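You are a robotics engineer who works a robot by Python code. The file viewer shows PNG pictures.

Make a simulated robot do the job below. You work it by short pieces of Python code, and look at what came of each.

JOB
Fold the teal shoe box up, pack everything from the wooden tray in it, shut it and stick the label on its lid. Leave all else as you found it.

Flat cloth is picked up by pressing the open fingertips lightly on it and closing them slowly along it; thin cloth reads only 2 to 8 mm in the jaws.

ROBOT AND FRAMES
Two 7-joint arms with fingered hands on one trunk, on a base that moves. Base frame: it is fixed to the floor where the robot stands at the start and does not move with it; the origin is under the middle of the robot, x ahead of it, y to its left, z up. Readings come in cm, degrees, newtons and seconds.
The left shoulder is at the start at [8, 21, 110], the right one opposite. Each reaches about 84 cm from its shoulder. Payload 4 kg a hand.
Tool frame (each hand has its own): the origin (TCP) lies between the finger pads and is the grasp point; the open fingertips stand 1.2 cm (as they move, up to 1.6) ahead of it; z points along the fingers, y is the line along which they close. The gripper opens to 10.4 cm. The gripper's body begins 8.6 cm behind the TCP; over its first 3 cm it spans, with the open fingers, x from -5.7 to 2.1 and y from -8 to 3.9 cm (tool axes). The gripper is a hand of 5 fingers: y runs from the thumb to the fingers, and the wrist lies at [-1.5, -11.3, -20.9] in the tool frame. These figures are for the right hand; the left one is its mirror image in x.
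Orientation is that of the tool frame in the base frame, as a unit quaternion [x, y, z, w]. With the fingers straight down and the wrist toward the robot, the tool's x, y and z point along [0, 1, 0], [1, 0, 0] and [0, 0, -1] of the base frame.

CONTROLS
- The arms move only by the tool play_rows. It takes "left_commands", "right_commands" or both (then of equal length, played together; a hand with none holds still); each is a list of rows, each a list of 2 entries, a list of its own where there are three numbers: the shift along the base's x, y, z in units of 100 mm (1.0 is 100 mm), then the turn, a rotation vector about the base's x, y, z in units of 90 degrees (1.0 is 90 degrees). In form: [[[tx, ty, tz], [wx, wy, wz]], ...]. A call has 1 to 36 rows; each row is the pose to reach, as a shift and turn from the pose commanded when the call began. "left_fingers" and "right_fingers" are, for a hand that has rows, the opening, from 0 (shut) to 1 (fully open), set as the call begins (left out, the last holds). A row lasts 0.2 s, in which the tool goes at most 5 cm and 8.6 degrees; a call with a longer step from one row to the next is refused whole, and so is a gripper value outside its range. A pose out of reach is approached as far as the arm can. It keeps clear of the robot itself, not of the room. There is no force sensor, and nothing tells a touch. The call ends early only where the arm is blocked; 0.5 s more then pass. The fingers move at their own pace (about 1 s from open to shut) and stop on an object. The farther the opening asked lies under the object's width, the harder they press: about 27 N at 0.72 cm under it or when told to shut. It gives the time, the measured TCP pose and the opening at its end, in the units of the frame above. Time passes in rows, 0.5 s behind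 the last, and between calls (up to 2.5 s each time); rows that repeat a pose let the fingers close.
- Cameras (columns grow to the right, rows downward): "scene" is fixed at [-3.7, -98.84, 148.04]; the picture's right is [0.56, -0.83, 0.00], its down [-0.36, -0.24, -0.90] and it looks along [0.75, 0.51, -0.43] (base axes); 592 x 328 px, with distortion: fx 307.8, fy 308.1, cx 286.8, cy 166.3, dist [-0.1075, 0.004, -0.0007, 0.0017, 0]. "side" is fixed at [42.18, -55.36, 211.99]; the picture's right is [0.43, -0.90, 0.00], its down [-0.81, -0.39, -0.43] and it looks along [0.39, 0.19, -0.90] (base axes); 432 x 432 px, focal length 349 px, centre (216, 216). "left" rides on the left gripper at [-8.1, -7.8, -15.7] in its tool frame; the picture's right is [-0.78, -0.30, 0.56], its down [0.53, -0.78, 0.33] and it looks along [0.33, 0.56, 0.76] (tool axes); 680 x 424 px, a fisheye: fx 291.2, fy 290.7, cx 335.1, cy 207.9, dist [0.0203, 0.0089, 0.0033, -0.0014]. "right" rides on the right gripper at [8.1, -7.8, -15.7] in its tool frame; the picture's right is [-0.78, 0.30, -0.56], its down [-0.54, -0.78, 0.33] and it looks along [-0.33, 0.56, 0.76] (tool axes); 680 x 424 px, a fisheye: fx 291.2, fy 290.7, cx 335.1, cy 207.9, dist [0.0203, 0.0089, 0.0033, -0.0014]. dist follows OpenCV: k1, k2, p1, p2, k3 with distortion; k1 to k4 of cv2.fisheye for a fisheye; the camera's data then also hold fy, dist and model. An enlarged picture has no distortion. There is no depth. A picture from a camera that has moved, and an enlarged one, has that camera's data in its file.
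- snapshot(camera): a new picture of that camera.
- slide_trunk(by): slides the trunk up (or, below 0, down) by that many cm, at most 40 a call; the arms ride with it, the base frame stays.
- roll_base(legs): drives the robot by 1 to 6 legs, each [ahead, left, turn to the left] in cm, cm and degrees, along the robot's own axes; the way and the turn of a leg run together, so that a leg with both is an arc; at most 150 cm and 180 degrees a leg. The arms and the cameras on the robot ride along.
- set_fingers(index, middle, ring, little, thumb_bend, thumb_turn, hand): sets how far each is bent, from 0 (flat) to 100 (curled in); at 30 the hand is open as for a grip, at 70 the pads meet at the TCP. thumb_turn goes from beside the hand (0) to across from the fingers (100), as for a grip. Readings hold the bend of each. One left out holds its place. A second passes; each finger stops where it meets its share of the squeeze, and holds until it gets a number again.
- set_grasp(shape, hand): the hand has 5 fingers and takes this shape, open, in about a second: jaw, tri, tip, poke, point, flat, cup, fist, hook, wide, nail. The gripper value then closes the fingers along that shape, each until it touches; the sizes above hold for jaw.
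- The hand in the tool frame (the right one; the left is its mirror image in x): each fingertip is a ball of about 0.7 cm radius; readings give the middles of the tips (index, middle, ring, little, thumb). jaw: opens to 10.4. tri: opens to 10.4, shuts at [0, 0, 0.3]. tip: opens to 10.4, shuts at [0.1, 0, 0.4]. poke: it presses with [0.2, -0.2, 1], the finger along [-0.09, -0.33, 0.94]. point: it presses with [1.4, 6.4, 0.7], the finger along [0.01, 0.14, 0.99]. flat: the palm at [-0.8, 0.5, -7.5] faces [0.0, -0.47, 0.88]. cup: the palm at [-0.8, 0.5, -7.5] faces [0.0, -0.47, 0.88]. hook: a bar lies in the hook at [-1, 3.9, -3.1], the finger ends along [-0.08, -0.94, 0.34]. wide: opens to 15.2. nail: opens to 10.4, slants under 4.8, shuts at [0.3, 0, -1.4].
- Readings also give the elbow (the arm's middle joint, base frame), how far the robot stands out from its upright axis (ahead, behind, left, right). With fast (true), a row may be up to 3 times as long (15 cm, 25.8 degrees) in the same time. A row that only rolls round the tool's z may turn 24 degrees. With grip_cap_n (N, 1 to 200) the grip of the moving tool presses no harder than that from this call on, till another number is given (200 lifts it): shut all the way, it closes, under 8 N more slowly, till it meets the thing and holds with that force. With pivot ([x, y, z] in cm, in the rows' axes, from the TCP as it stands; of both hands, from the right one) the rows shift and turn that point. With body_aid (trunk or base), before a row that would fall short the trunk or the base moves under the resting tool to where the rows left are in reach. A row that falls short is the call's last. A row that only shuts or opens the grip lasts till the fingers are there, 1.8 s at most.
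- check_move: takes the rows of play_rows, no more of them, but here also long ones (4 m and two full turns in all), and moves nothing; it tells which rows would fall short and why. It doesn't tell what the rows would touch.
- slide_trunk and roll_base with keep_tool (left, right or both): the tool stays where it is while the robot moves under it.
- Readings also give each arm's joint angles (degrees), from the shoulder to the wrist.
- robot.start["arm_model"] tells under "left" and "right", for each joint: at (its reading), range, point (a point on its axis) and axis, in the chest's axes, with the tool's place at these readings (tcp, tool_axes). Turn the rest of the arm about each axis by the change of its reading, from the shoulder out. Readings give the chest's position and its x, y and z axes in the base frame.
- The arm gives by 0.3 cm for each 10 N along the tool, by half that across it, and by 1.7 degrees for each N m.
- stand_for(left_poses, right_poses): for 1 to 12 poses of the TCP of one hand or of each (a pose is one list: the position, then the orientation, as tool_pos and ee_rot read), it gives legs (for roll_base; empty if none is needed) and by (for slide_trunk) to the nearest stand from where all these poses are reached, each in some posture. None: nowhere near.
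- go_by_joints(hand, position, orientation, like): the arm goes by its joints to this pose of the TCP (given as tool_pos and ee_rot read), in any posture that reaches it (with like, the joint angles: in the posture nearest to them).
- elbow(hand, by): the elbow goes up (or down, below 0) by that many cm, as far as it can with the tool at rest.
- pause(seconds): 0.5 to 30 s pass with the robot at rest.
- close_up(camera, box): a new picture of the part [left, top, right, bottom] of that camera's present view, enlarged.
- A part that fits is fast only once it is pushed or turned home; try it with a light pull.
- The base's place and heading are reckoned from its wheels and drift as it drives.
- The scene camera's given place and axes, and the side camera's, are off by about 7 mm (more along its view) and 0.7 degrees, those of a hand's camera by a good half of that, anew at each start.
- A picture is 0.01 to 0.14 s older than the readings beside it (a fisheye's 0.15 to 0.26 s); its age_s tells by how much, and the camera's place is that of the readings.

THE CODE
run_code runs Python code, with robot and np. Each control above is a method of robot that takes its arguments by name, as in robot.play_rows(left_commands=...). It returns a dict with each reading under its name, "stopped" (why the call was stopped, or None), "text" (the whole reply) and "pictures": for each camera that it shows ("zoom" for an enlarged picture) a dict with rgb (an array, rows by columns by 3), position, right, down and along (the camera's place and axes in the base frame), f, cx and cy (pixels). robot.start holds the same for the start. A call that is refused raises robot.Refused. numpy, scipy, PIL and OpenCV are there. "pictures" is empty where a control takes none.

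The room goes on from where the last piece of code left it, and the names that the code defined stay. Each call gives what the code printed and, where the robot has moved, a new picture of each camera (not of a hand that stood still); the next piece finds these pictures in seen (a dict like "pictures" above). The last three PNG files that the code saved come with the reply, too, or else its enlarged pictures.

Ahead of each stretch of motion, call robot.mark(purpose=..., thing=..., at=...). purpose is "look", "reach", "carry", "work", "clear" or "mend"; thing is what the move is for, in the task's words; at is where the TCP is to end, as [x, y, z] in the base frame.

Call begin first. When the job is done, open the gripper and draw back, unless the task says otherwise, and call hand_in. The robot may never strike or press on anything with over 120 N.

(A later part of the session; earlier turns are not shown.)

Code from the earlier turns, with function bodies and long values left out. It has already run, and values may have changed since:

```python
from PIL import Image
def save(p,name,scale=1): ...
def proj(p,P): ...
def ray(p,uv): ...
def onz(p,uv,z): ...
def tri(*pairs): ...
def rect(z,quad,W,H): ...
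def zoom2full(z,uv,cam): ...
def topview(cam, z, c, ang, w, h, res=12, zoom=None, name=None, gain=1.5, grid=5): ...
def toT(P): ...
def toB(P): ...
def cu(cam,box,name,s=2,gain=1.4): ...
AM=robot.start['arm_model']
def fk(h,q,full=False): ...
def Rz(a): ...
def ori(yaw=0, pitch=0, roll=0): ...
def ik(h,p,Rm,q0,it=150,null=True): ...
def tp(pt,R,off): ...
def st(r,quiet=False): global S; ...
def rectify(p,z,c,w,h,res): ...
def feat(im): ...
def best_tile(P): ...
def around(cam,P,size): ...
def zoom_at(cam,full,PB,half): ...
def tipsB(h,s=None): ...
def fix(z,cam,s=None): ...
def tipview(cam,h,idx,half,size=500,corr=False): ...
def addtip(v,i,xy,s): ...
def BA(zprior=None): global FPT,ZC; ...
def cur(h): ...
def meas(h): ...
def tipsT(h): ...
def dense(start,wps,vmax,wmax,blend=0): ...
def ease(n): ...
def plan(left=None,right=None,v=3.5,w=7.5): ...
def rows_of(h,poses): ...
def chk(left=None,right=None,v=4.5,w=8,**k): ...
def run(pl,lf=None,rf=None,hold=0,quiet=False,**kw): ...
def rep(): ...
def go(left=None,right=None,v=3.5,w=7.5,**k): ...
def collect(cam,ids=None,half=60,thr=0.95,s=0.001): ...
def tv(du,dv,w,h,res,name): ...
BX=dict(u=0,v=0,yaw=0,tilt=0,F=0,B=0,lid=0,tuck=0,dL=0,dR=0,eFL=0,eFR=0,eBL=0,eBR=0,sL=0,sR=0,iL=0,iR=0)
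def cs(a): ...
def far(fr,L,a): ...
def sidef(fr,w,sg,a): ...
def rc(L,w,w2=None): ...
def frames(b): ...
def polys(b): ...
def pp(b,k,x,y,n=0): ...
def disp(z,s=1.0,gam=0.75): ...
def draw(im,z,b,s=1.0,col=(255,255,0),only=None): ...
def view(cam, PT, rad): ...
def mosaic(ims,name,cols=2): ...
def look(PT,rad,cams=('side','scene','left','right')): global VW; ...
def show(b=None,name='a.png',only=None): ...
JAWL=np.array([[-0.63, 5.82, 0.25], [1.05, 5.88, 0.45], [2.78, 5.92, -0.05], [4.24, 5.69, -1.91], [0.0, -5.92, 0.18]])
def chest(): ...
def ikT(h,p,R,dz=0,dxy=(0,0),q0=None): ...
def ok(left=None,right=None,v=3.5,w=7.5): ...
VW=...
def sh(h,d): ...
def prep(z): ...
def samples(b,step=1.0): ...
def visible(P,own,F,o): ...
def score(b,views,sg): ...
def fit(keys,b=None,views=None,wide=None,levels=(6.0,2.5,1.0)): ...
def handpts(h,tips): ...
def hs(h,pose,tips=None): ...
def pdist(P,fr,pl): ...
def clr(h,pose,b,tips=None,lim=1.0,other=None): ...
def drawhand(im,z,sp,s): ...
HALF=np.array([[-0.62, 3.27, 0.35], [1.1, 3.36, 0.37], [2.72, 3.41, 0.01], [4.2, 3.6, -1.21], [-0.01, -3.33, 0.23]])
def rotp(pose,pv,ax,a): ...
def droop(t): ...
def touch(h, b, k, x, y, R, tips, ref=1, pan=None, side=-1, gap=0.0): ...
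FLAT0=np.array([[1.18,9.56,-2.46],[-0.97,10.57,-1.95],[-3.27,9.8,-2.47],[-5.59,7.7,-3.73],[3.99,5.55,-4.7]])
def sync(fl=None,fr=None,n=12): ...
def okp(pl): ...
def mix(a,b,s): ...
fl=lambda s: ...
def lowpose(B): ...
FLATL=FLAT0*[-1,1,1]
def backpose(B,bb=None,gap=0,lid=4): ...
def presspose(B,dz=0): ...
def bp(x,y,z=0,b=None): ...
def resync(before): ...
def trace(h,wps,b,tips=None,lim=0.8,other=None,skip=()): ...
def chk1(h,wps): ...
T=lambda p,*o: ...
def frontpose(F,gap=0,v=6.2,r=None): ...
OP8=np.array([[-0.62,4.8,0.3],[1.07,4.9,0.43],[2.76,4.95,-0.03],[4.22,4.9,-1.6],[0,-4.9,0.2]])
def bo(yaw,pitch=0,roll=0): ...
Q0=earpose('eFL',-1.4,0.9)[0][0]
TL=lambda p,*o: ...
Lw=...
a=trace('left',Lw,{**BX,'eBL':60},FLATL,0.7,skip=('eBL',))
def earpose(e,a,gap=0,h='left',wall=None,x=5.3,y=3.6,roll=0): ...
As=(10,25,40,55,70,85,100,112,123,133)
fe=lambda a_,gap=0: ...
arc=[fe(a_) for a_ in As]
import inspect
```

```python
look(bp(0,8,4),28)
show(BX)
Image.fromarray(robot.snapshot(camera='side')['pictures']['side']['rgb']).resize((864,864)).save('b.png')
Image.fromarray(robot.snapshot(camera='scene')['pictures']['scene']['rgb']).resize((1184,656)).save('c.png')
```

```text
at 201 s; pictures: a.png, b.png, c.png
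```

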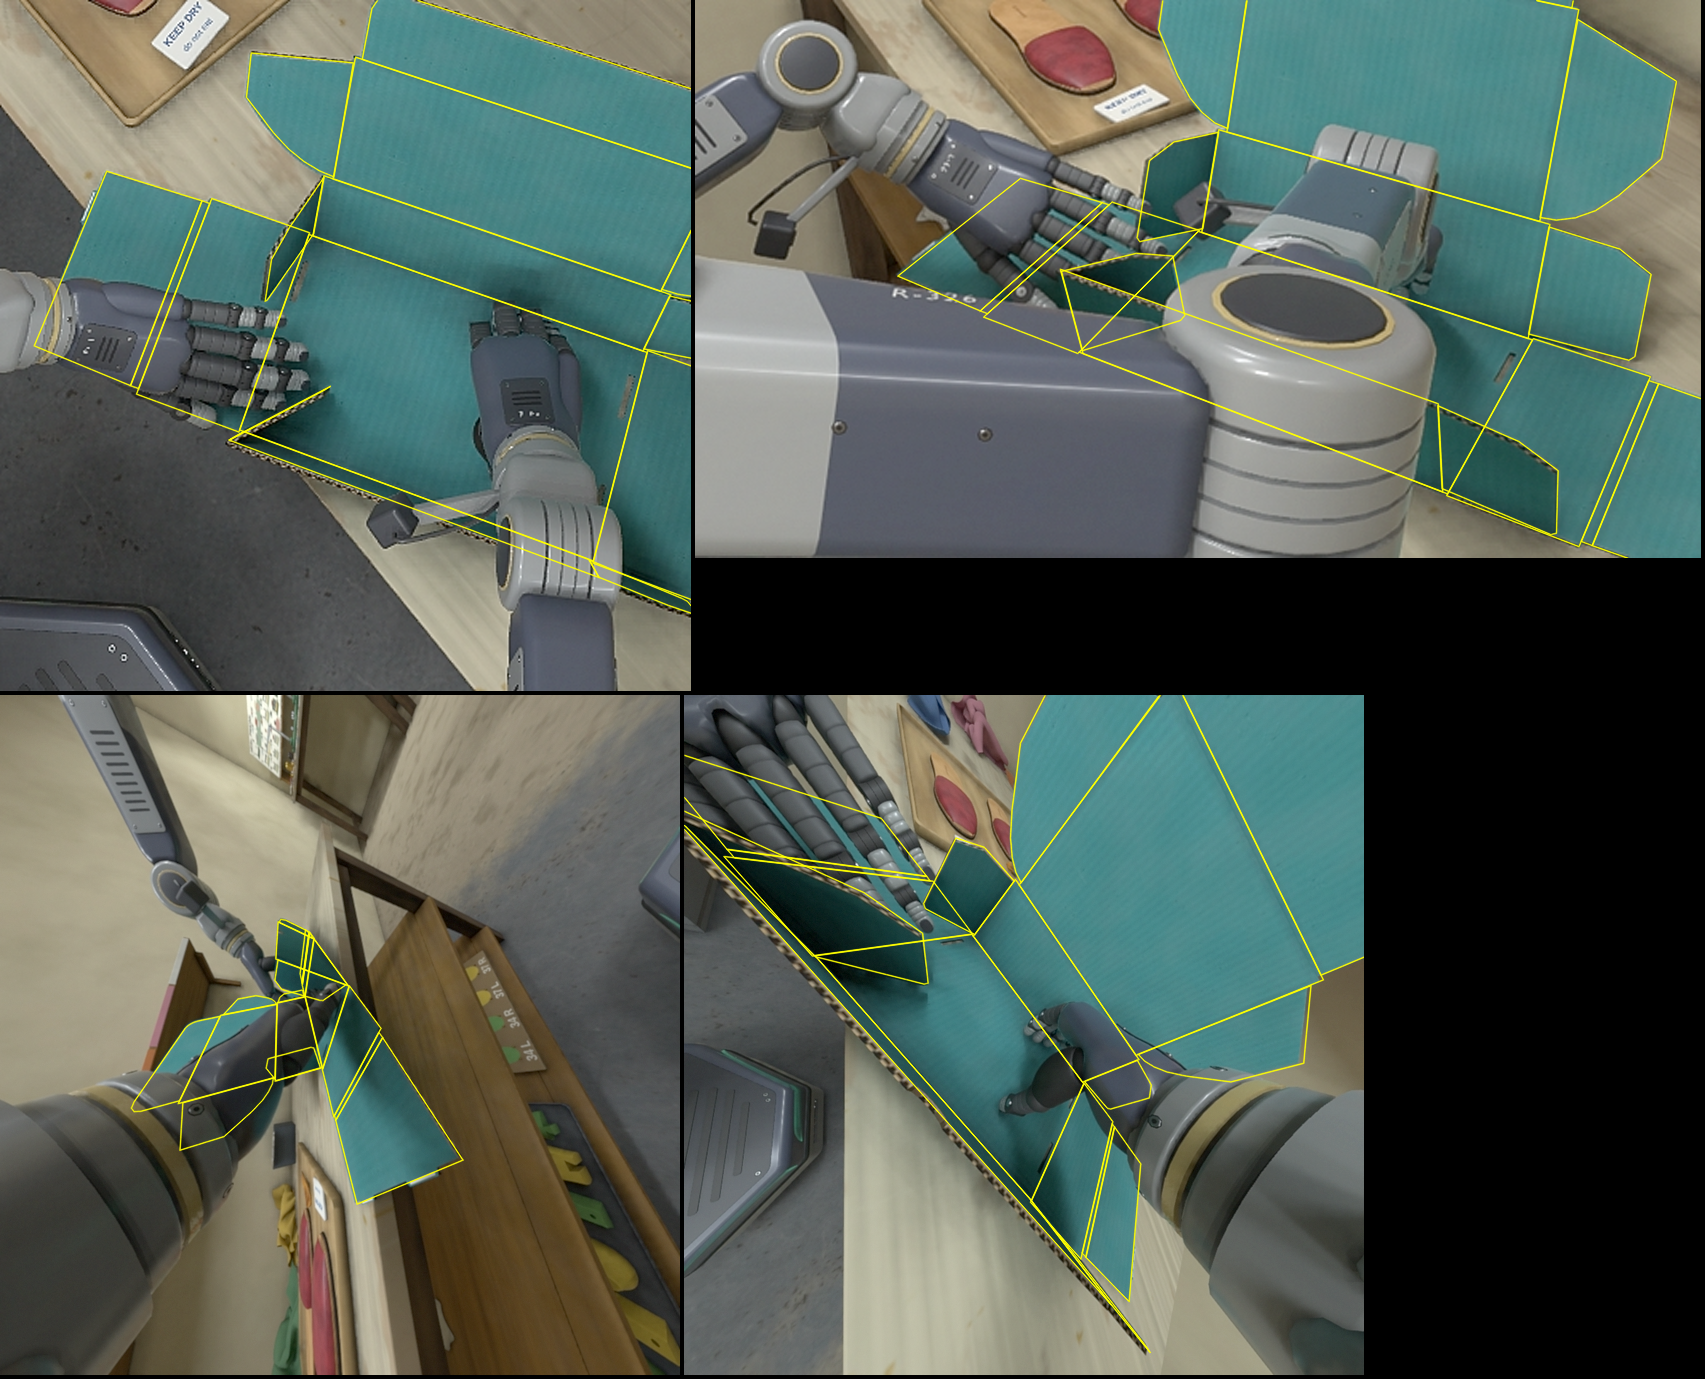

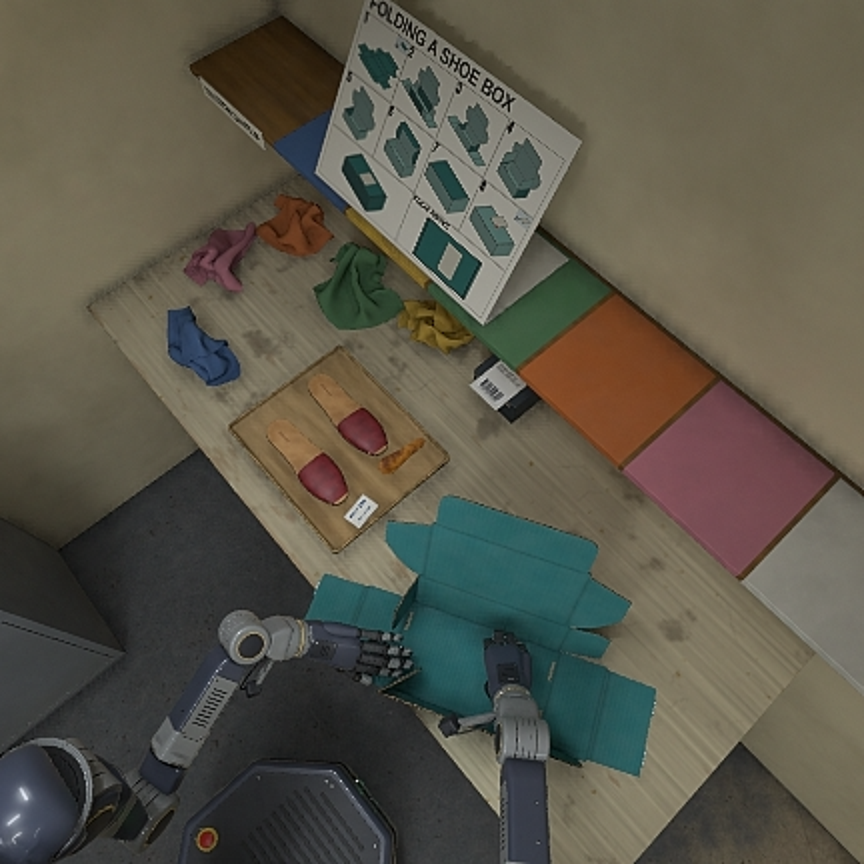

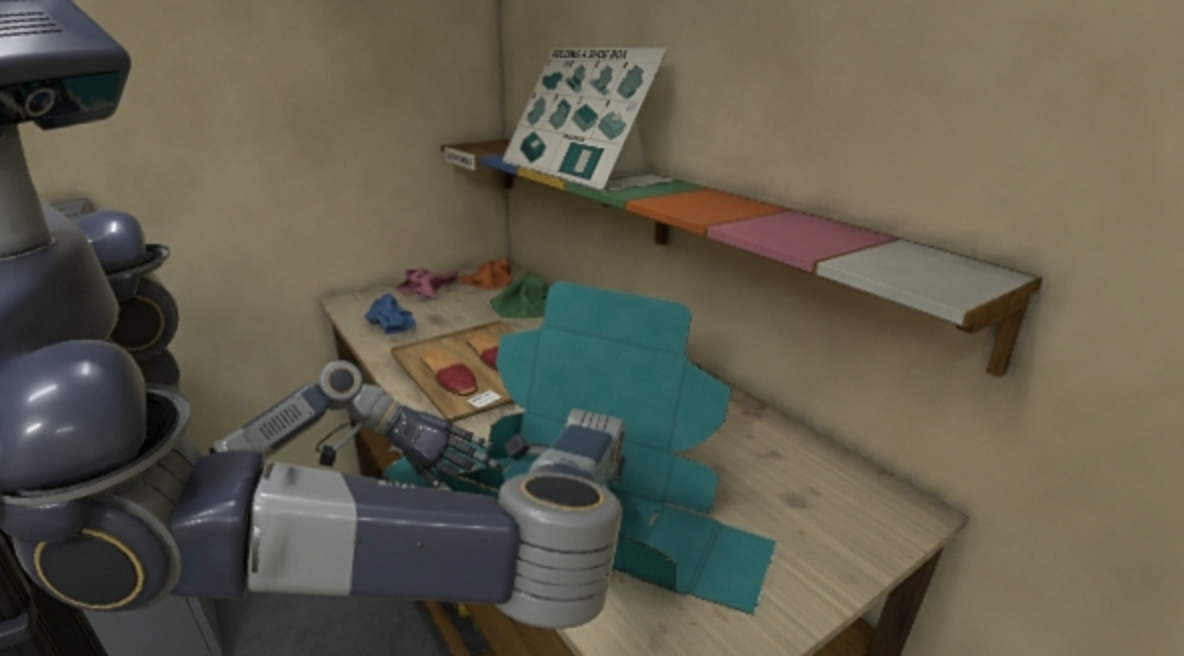

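```python
robot.mark(purpose='work',thing='front-left ear of the shoe box',at=[float(x) for x in toB(cur('left')[0])])
st(robot.pause(seconds=18))
look(bp(0,8,4),24); fit(['F','B','eFL','eBL']); show(BX)
```

```text
t 218.8 stopped: None
  left T [-15.66  20.78  82.78] open 9.58 flat q [  10   -3    6  105   43  -70 -101] elb [-58.  22.  91.]
  right T [-2.21  0.14 83.48] open 8.3 jaw q [  20   76 -105   61   91  -33  -11] elb [-27. -31. 115.]
{'F': 73.38, 'B': 68.5, 'eFL': 131.88, 'eBL': 78.5}
at 219 s; pictures: scene, left, side, a.png
```

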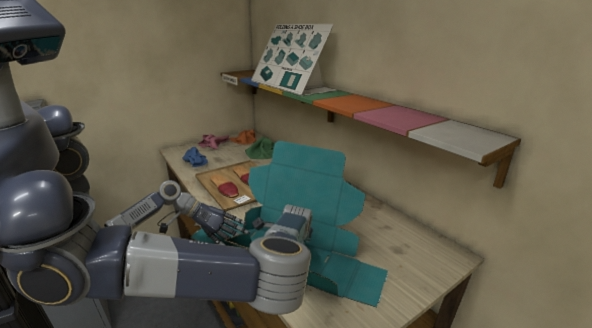

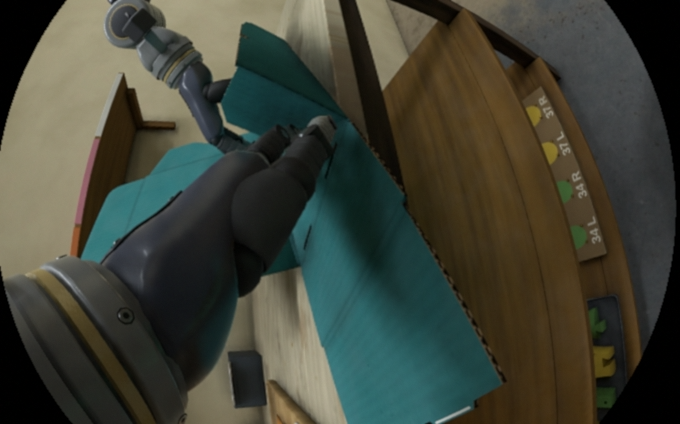

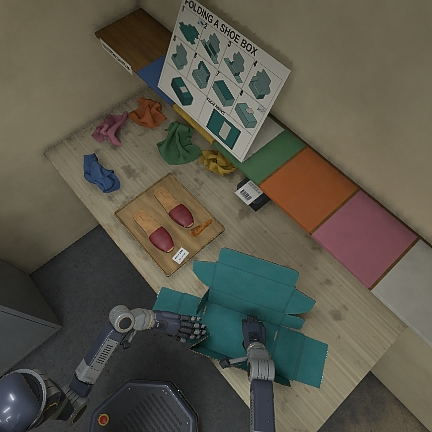

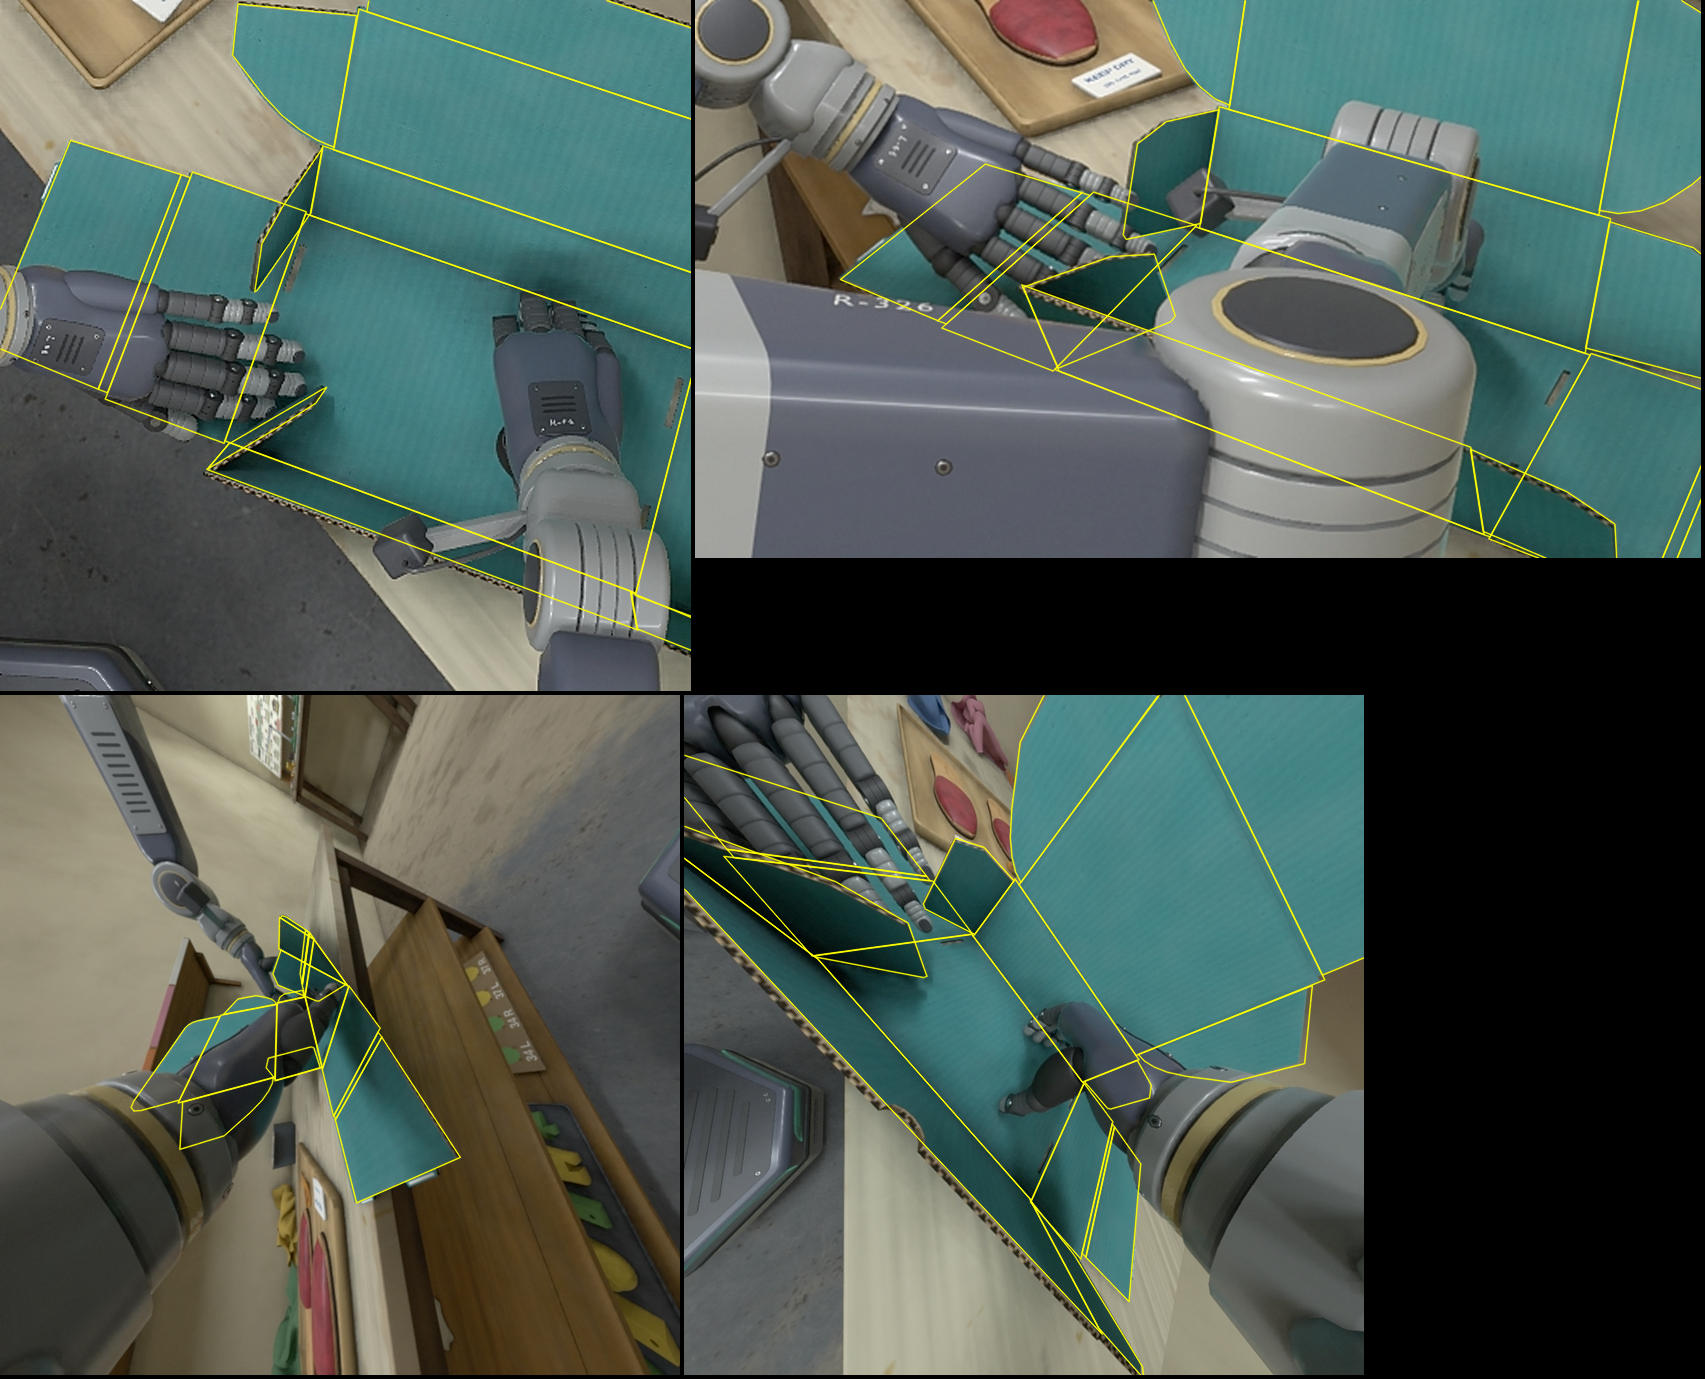

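```python
for j in robot.start['arm_model']['left'].get('joints',[]) if isinstance(robot.start['arm_model']['left'],dict) else []: print(j.get('range'))
def sidepose(s,i,x,y,yaw,pitch,roll=0,h='left',tips=None,gap=0,b0=None):
    k='L' if h=='left' else 'R'; sg=1 if h=='left' else -1
    b={**(b0 or BX),'s'+k:s,'i'+k:i}
    tips=tips if tips is not None else (HALF if h=='left' else HALF*[-1,1,1])
    return touch(h,b,'i'+k,x,y,bo(sg*yaw,pitch,sg*roll),tips,ref=1,pan=['i'+k,'s'+k,'r'+k],gap=gap),b
B1={**BX,'eFL':80}
oth=hs('right',cur('right'))
for yaw in (-45,-60,-75,-90):
  for pitch in (40,55,70):
    (pose,nm),b=sidepose(0,0,4.0,-5,yaw,pitch,b0=B1)
    q,e1,mg,pts=ikT('left',*pose)
    print(yaw,pitch,nm,pose[0].round(1),'ik',round(e1,2),round(mg,1),np.round(q),'|',clr('left',pose,b,HALF,2.0))
```

```text
-45 40 midP [-25.2  24.3  73.8] ik 0.0 39.8 [  43.  -26.    2.   88.   93.  -58. -116.] | iL:midP 0.0o
-45 55 midP [-24.6  24.1  74.5] ik 0.0 40.5 [  54.  -22.   -2.   74.  104.  -75. -130.] | iL:midP 0.0o
-45 70 midP [-23.9  23.9  74.7] ik 0.0 25.9 [  60.  -14.   -7.   55.  115.  -89. -143.] | iL:midP -0.0o
-60 40 midP [-25.2  25.1  73.3] ik 0.0 44.7 [  19.  -17.   22.   80.   91.  -70. -112.] | iL:midP 0.0o
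-60 55 midP [-24.7  24.8  74.4] ik 0.0 32.3 [  25.  -12.   21.   67.  102.  -83. -125.] | iL:midP 0.0o
-60 70 midP [-24.   24.4  74.7] ik 0.0 18.2 [  25.   -4.   24.   48.  110.  -97. -136.] | iL:midP -0.0o
-75 40 midP [-24.9  25.8  73.6] ik 0.0 24.4 [  11.   -4.   38.   72.   78.  -91. -112.] | iL:midP 0.0o
-75 55 midP [-24.5  25.4  74.4] ik 0.0 14.4 [  33.    1.   23.   57.   85. -101. -122.] | iL:midP -0.0o
-75 70 midP [-24.   24.9  74.7] ik 0.0 7.4 [  56.    9.   -5.   36.   97. -108. -133.] | iL:midP -0.0o
-90 40 midP [-24.5  26.5  73.7] ik 0.0 13.0 [  59.    9.  -13.   60.   73. -102. -115.] | iL:midP 0.0o
-90 55 midP [-24.2  26.   74.4] ik 0.0 10.2 [  68.   15.  -28.   44.   91. -105. -123.] | iL:midP -0.0o
-90 70 midP [-23.9  25.4  74.7] ik 0.0 1.0 [  54.   25.  -18.   15.  100. -114. -139.] | iL:midP -0.0o
at 219 s; pictures: none, as the robot has not moved
```

```python
def fe2(a_,gap=0): return earpose('eFL',a_,gap,wall={'F':76},x=np.interp(a_,[60,133],[5.3,5.6]),y=np.interp(a_,[0,60,133],[3.2,3.2,3.4]),roll=np.interp(a_,[60,133],[10,35]))[0][0]
U0=sidepose(0,0,4.0,-5,-58,45,gap=1.3,b0=B1)[0][0]
fwd=Rz(BX['yaw']-58).apply([1,0,0])
U1=(U0[0]-10*fwd,U0[1])
U2=(U0[0]-11.5*fwd+[0,0,11],bo(-68,25))
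W1=[fe2(108),fe2(80),fe2(66,1.0),TL(bp(-6.5,24,5.5),-70,14,5),U2]
print([w[0].round(1) for w in W1],U1[0].round(1),U0[0].round(1))
print(trace('left',W1,lambda t:{**BX,'eFL':np.interp(t,[0,.3],[128,76])},FLATL,1.0,oth,skip=('eFL',)), ok(left=W1))
print(clr('left',U2,B1,JAWL,3), '|',clr('left',U2,B1,FLATL,3))
KS=[(0,0,4.0,-5,-58,45),(20,0,4.5,-4.6,-64,40),(45,0,5.5,-3.5,-76,30),(70,0,6,-2,-86,21),(90,0,6.5,-.8,-90,15),(92,30,6.5,-.5,-90,15),(92,60,6.2,-.5,-90,17),(90,90,5.6,-.5,-90,20)]
q0=None
for k in KS:
    (pose,nm),b=sidepose(*k,b0={**B1,'eFL':88,'eBL':88})
    q,e1,mg,pts=ikT('left',*pose,q0=q0); q0=q
    print(k,nm,pose[0].round(1),round(e1,2),round(mg,1),np.round(q),'|',clr('left',pose,b,HALF,1.5,oth))
```

```text
[array([-18.6,  21.9,  83.5]), array([-22.2,  22.6,  83.3]), array([-25.1,  22.8,  83.1]), array([-29.7,  26.9,  83. ]), array([-35.1,  30.4,  83.4])] [-33.8  29.7  72.4] [-25.   24.9  72.4]
True True
 | 
(0, 0, 4.0, -5, -58, 45) midP [-25.   24.9  73.9] 0.0 42.3 [  26.  -17.   18.   78.   96.  -73. -117.] | iL:midP 0.0o
(20, 0, 4.5, -4.6, -64, 40) midP [-25.4  26.6  80.4] 0.0 40.5 [  3. -18.  38.  93.  91. -75. -98.] | iL:midP 0.0o
(45, 0, 5.5, -3.5, -76, 30) midP [-23.9  26.9  88.2] 0.0 14.3 [   2.    1.   46.  104.   68. -101.  -79.] | iL:midP -0.0o
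(70, 0, 6, -2, -86, 21) midD [-19.6  23.4  94.6] 0.0 20.7 [ 68.  22. -44. 106.  73. -94. -55.] | iL:midD 0.0o
(90, 0, 6.5, -0.8, -90, 15) midD [-15.5  19.   97.3] 0.0 41.2 [ 66.  50. -68. 102.  84. -74. -40.] | iL:midD 0.0o
(92, 30, 6.5, -0.5, -90, 15) midT [-12.8  14.9  96.7] 0.0 47.1 [ 57.  52. -69.  98.  81. -68. -35.] | iL:midT -0.0o
(92, 60, 6.2, -0.5, -90, 17) midT [-11.6  12.7  94.2] 0.0 49.7 [ 53.  46. -68.  95.  77. -65. -39.] | rL:thT 1.3o, iL:midT -0.0o
(90, 90, 5.6, -0.5, -90, 20) thT [-11.4  12.3  93.1] 0.0 49.7 [ 53.  40. -65.  93.  76. -65. -44.] | eFL:thT 0.5o, sL:thT 0.2o, rL:thT 0.0o, iL:thT 0.0o
at 219 s; pictures: scene, side
```

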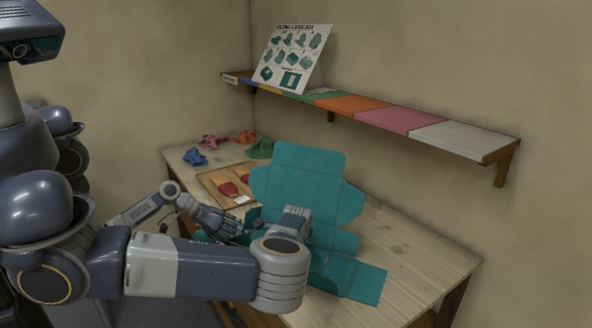

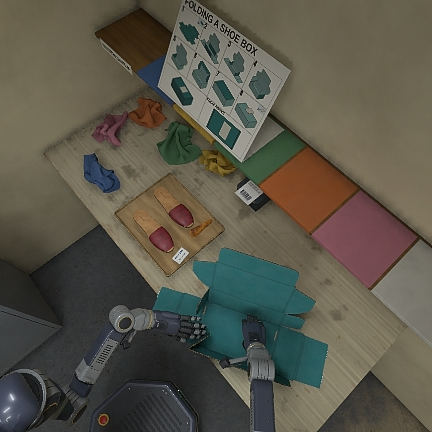

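```python
robot.mark(purpose='reach',thing='left side wall of the shoe box',at=[float(x) for x in toB(U0[0])])
go(left=W1,v=3.0,w=7,quiet=True)
st(robot.set_grasp(shape='jaw',hand='left'))
look(bp(0,8,4),24); fit(['F','B','eFL','eBL'],wide={'eFL':(50,110)}); show(BX)
```

```text
t 222.5 stopped: None
  left T [-35.15  30.08  83.4 ] open 9.94 jaw q [  29  -16   37  108   72 -104  -91] elb [-62.  17.  93.]
  right T [-2.21  0.14 83.48] open 8.31 jaw q [  20   76 -105   61   92  -33  -11] elb [-27. -31. 115.]
{'F': 73.12, 'B': 68.25, 'eFL': 80.25, 'eBL': 78.12}
at 222 s; pictures: scene, left, side, a.png
```

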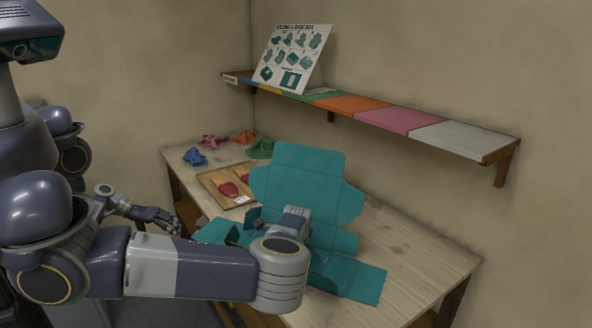

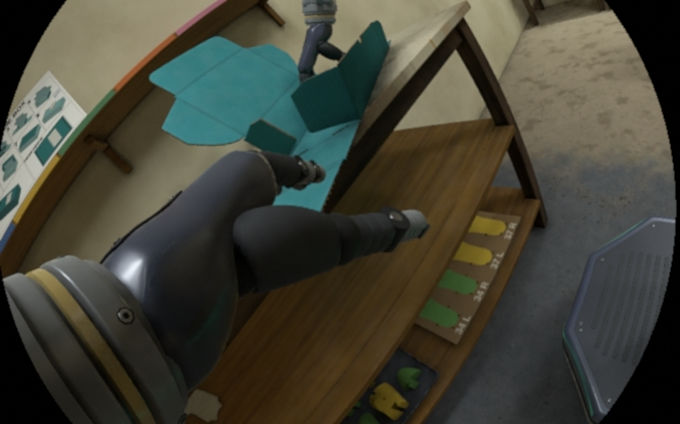

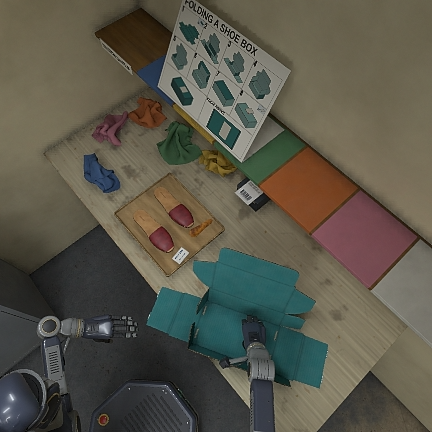

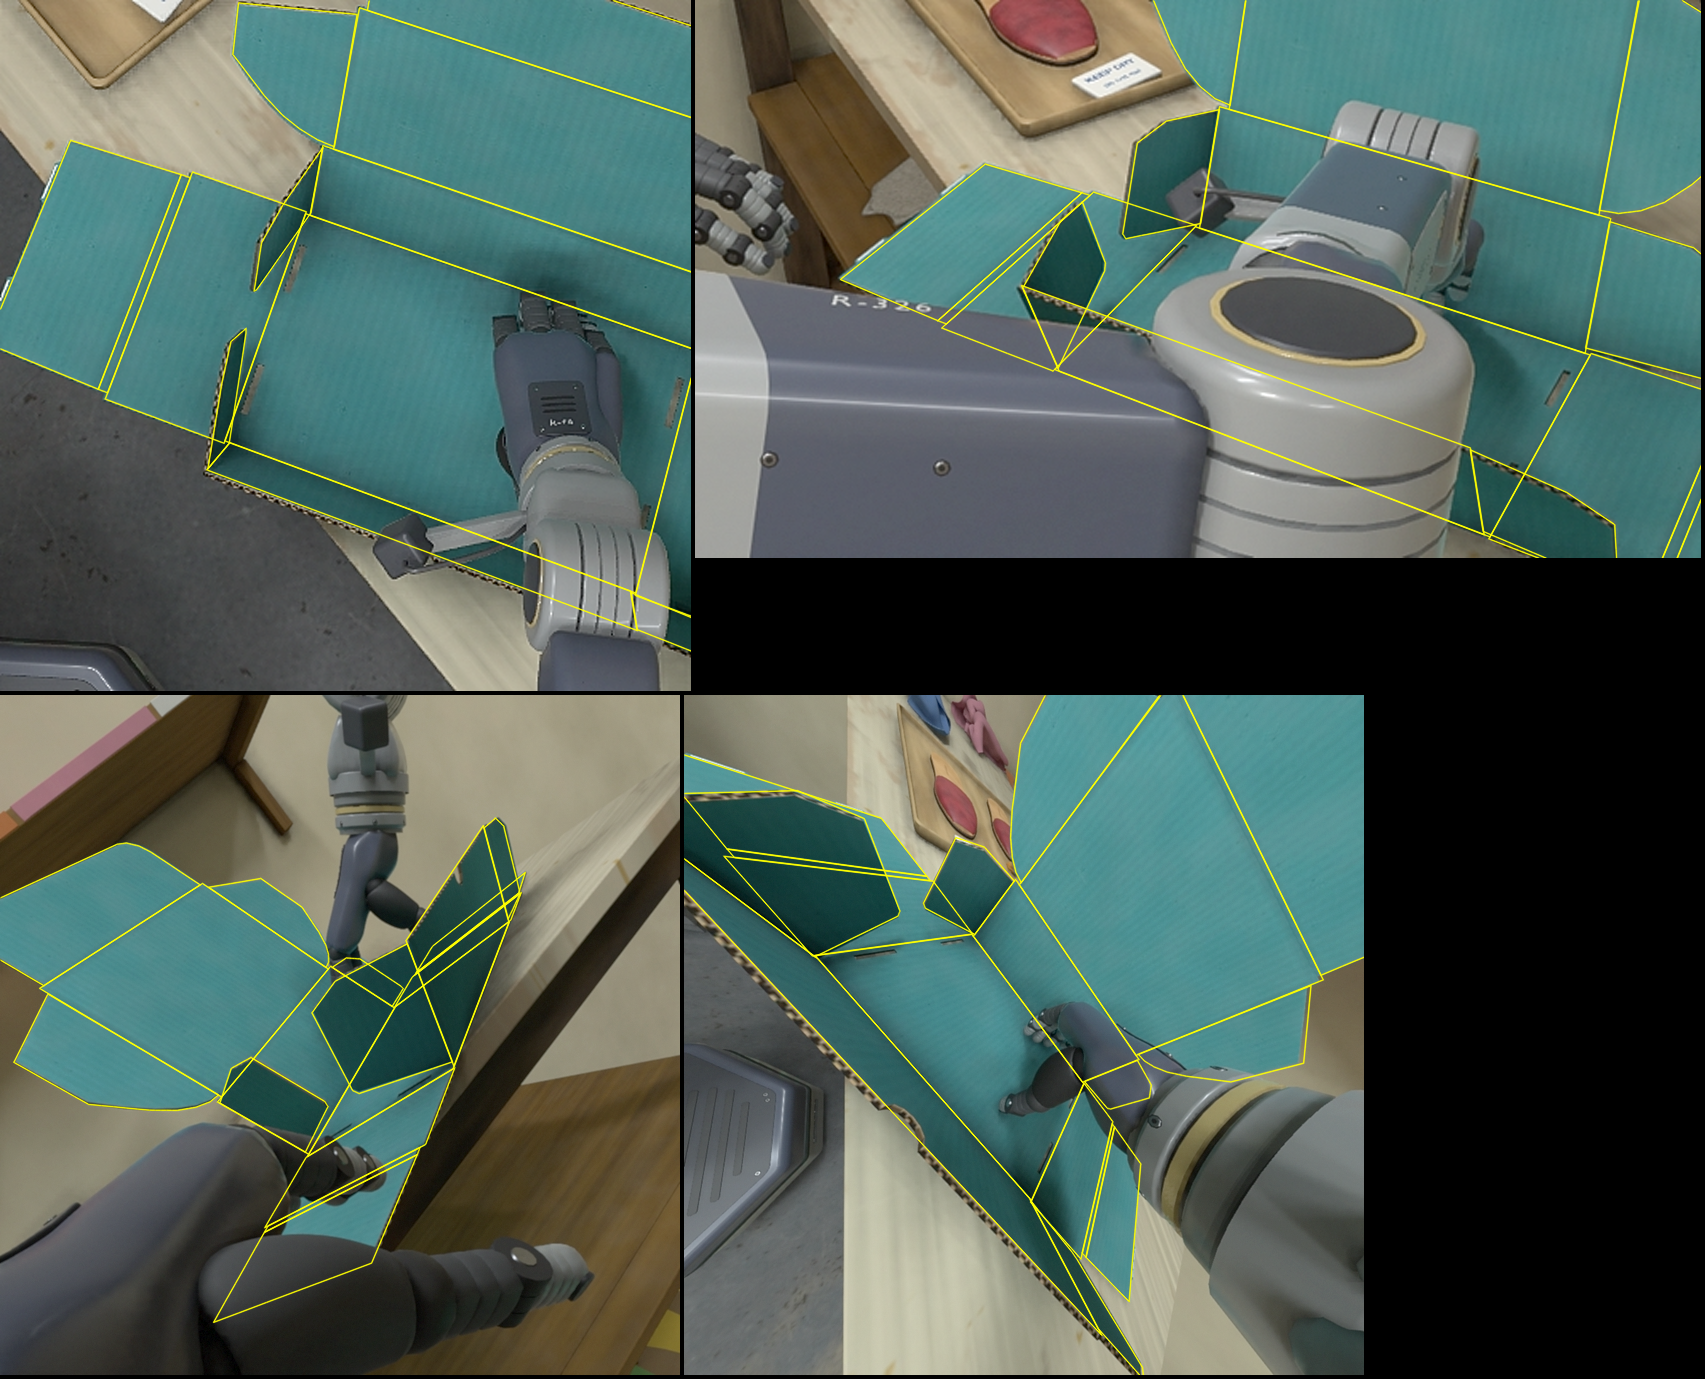

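```python
def JT(o,h='left'):
    a=np.array([0.5,0.8,1.0]); M=np.array([HALF,OP8,JAWL]); t=np.array([[np.interp(o,a,M[:,i,k]) for k in range(3)] for i in range(5)])
    if o<0.5:
        SH=np.array([[-0.6,0.7,0.4],[1.1,0.7,0.4],[2.7,0.8,0],[4.2,1,-1.2],[0,-0.8,0.3]]); t=SH+(HALF-SH)*o/0.5
    return t if h=='left' else t*[-1,1,1]
T7=JT(0.68)
B1={**BX,'eFL':88,'eBL':88}
KS=[(0,0,4.0,-5,-58,45),(12,0,4.3,-4.8,-61,42),(25,0,4.7,-4.4,-65,38),(45,0,5.5,-3.5,-72,30),(60,0,5.8,-2.6,-78,24),(75,0,6.1,-1.7,-85,19),(90,0,6.5,-.8,-90,15)]
U0=sidepose(*KS[0],gap=1.3,tips=T7)[0][0]
U1=(U0[0]-8.5*fwd+[0,0,0.5],U0[1])
W=[U1,U0]+[sidepose(*k,tips=T7,b0=B1)[0][0] for k in KS]
print(trace('left',W[:2],BX,T7,1.0))
if ok(left=W):
    robot.mark(purpose='work',thing='left side wall of the shoe box',at=[float(x) for x in toB(W[-1][0])])
    go(left=W,v=2.6,w=7,lf=0.68)
    BX['sL']=90
    look(bp(0,10,7),22); fit(['sL','iL','F','B','eFL','eBL']); show(BX)
```

```text
True
t 227.4
  left [-15.65  19.38  97.1 ] err [ 0.09 -0.12  0.02] [-0.2 -0.  -0.1] open 6.93 bend [43 43 43 43 43 99] q [  14   28    8  102   52 -110  -55] elb [-42.  25.  94.]
  right [-2.21  0.15 83.48] err [0.28 0.3  0.86] [ 0.2 -0.4 -0.3] open 8.31 bend [38 39 38 38 37 99] q [  20   76 -105   61   91  -33  -11] elb [-27. -31. 114.]
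{'sL': 95.5, 'iL': 0.0, 'F': 73.12, 'B': 68.5, 'eFL': 78.25, 'eBL': 88.75}
at 227 s; pictures: scene, left, side, a.png
```

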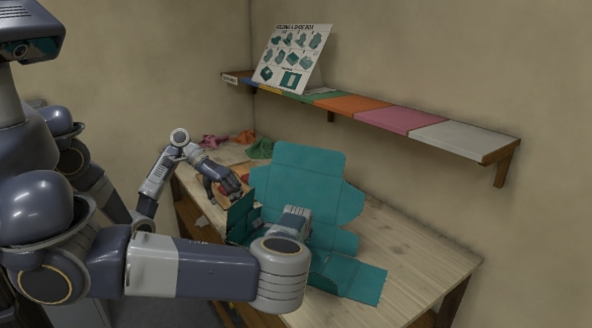

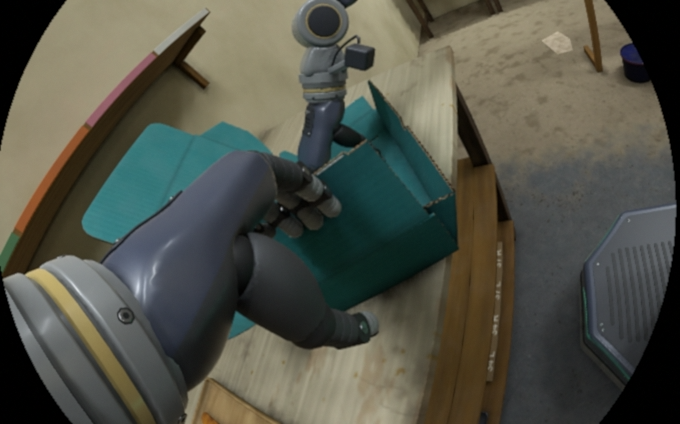

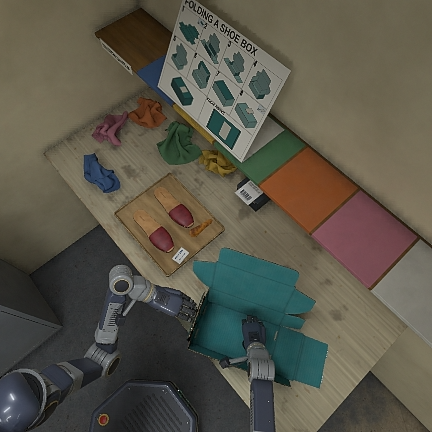

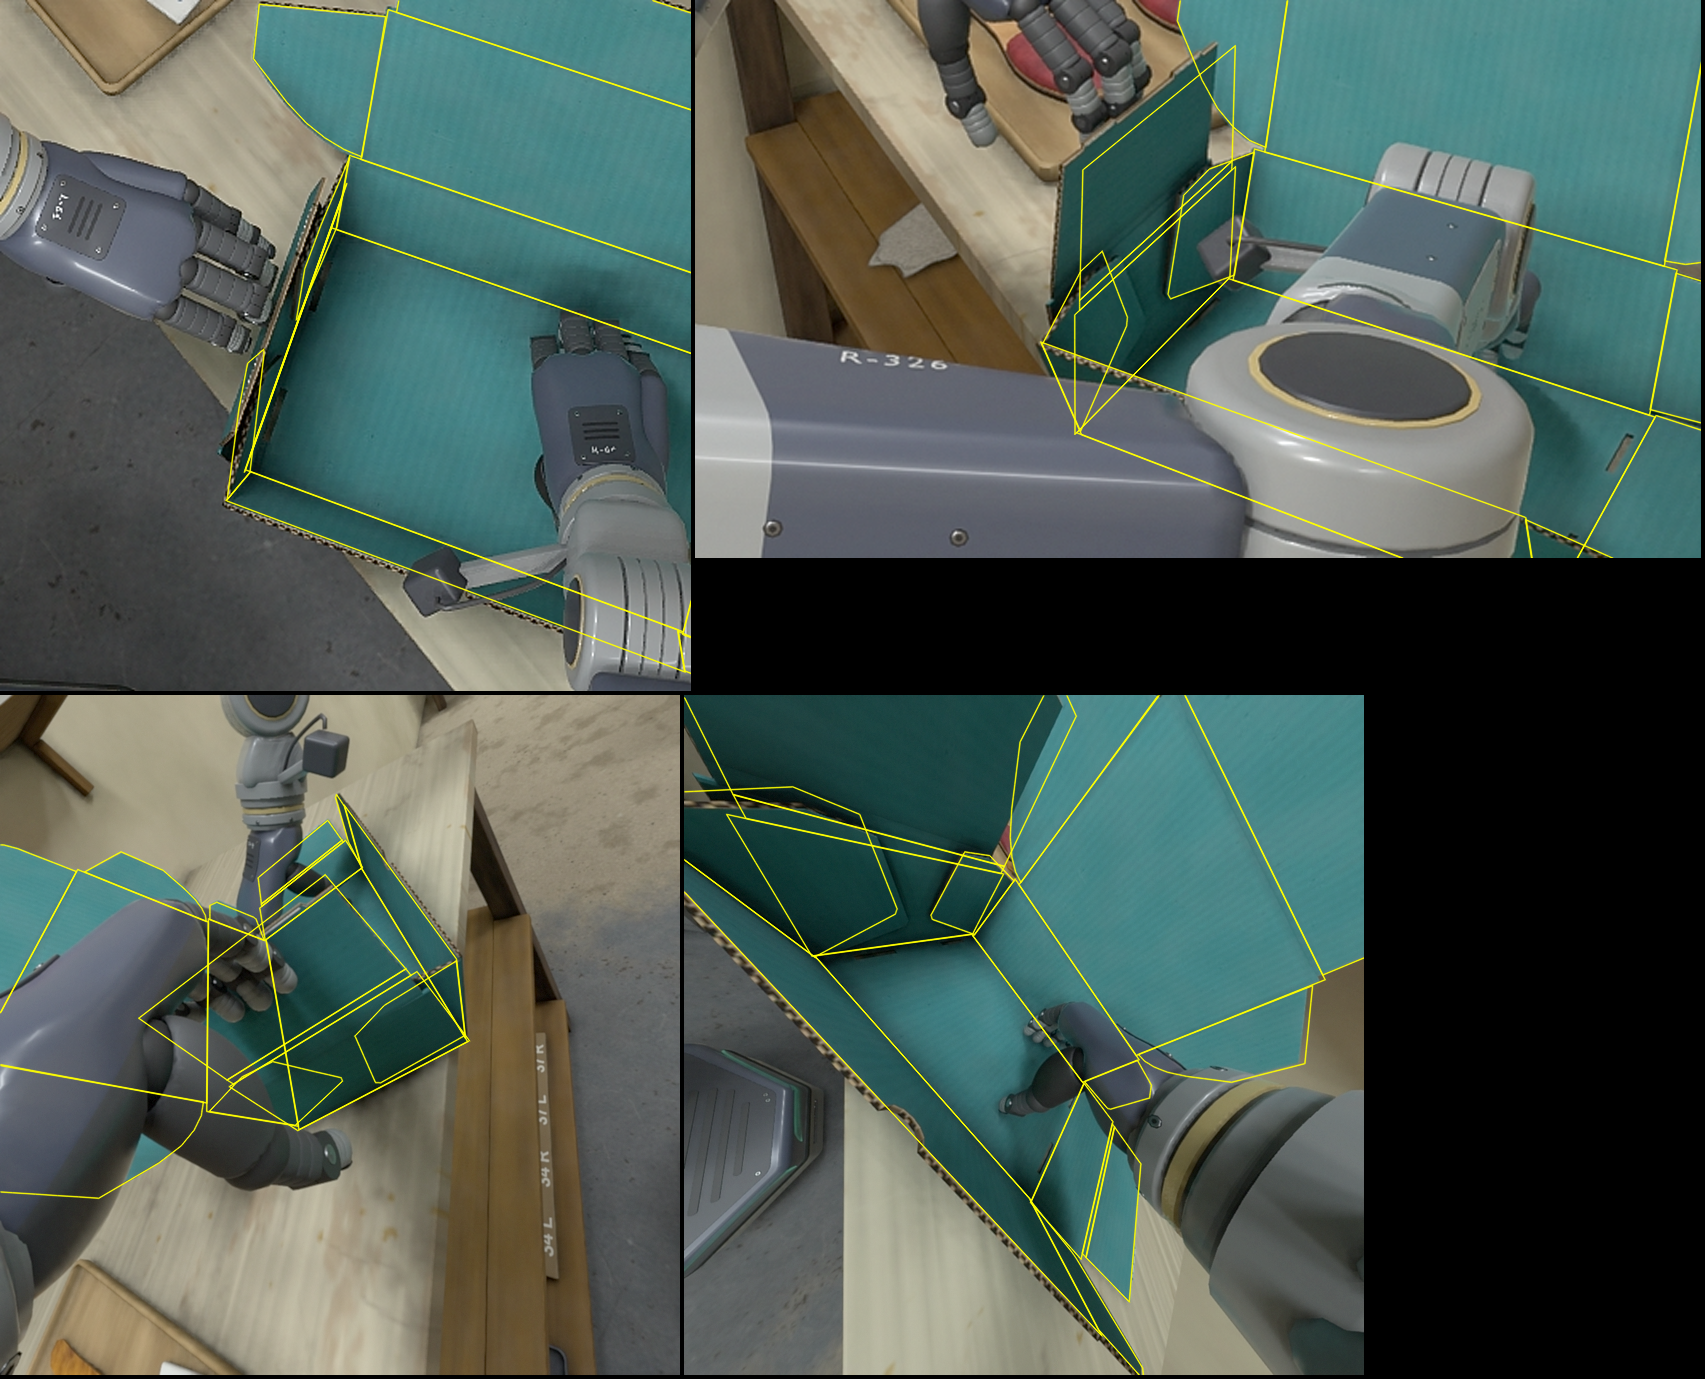

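```python
best=[]
for s in range(78,94,2):
    for i in range(0,24,3):
        best.append((score({**BX,'sL':s,'iL':i,'eFL':87,'eBL':87},list(VW.values()),2.0),s,i))
best.sort(reverse=True); print(best[:4])
BX.update(sL=best[0][1],iL=best[0][2],eFL=87,eBL=87); fit(['sL','iL','eFL','eBL'],levels=(2.0,1.0)); show(BX)
print(S['left_fingertips'])
print(clr('left',meas('left'),BX,None,1.0))
print([ (k,AM['left'][k]) for k in AM['left']] if isinstance(AM['left'],dict) else AM['left'])
```

```text
Traceback (most recent call last):
  File "code75", line 4, in <module>
    best.append((score({**BX,'sL':s,'iL':i,'eFL':87,'eBL':87},list(VW.values()),2.0),s,i))
                 ~~~~~^^^^^^^^^^^^^^^^^^^^^^^^^^^^^^^^^^^^^^^^^^^^^^^^^^^^^^^^^^^^^^
  File "code27", line 34, in score
    J=prep(z)[sg]; v=visible(P,own,F,toT(z['position']))&(((PB-z['position'])@z['along'])>2)
      ~~~~~~~^^^^
KeyError: 2.0
at 227 s; pictures: none, as the robot has not moved
```

```python
best=[]
for s in range(78,94,2):
    for i in range(0,24,3):
        best.append((score({**BX,'sL':s,'iL':i,'eFL':87,'eBL':87},list(VW.values()),2.5),s,i))
best.sort(reverse=True); print(best[:4])
BX.update(sL=best[0][1],iL=best[0][2],eFL=87,eBL=87); fit(['sL','iL','eFL','eBL'],levels=(2.5,1.0)); show(BX)
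print(S['left_fingertips'])
print(clr('left',meas('left'),BX,None,1.0))
print(str(AM['left'])[:1500])
```

```text
[(np.float64(1011.2709262094181), 84, 12), (np.float64(1002.9308032676313), 86, 9), (np.float64(999.7256235531684), 84, 15), (np.float64(994.4589475718657), 82, 18)]
{'sL': 84.62, 'iL': 12.12, 'eFL': 87.5, 'eBL': 87.75}
[[-0.58, 4.18, 0.44], [1.06, 4.16, 0.45], [2.78, 4.19, -0.03], [4.18, 4.53, -1.29], [0.0, -4.37, 0.35]]
iL:midD 0.1o
{'at': [-25.25, 69.49, -3.93, 77.22, -13.63, -112.58, 18.64], 'range': [[-107.0, 107.0], [-66.0, 124.0], [-147.0, 147.0], [2.0, 147.0], [-164.0, 164.0], [-115.0, 115.0], [-172.0, 172.0]], 'point': [[7.77, 21.24, 6.98], [7.79, 21.23, -0.02], [15.42, 17.63, -3.15], [32.65, 9.64, -12.33], [35.59, 7.52, -3.22], [45.09, 1.56, 13.82], [49.32, 1.54, 8.24]], 'axis': [[-0.0019, 0.0021, 1.0], [-0.4265, -0.9045, 0.0011], [-0.8478, 0.4002, 0.3479], [-0.4471, -0.8922, -0.0632], [-0.4656, 0.2924, -0.8353], [-0.2545, -0.9482, -0.1901], [-0.6039, 0.0023, 0.7971]], 'slides': [False, False, False, False, False, False, False], 'tcp': [56.49, -0.01, -7.06], 'tool_axes': [[-0.0003, 1.0, -0.0031], [1.0, 0.0003, 0.0026], [0.0026, -0.0031, -1.0]]}
at 227 s; pictures: a.png
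```

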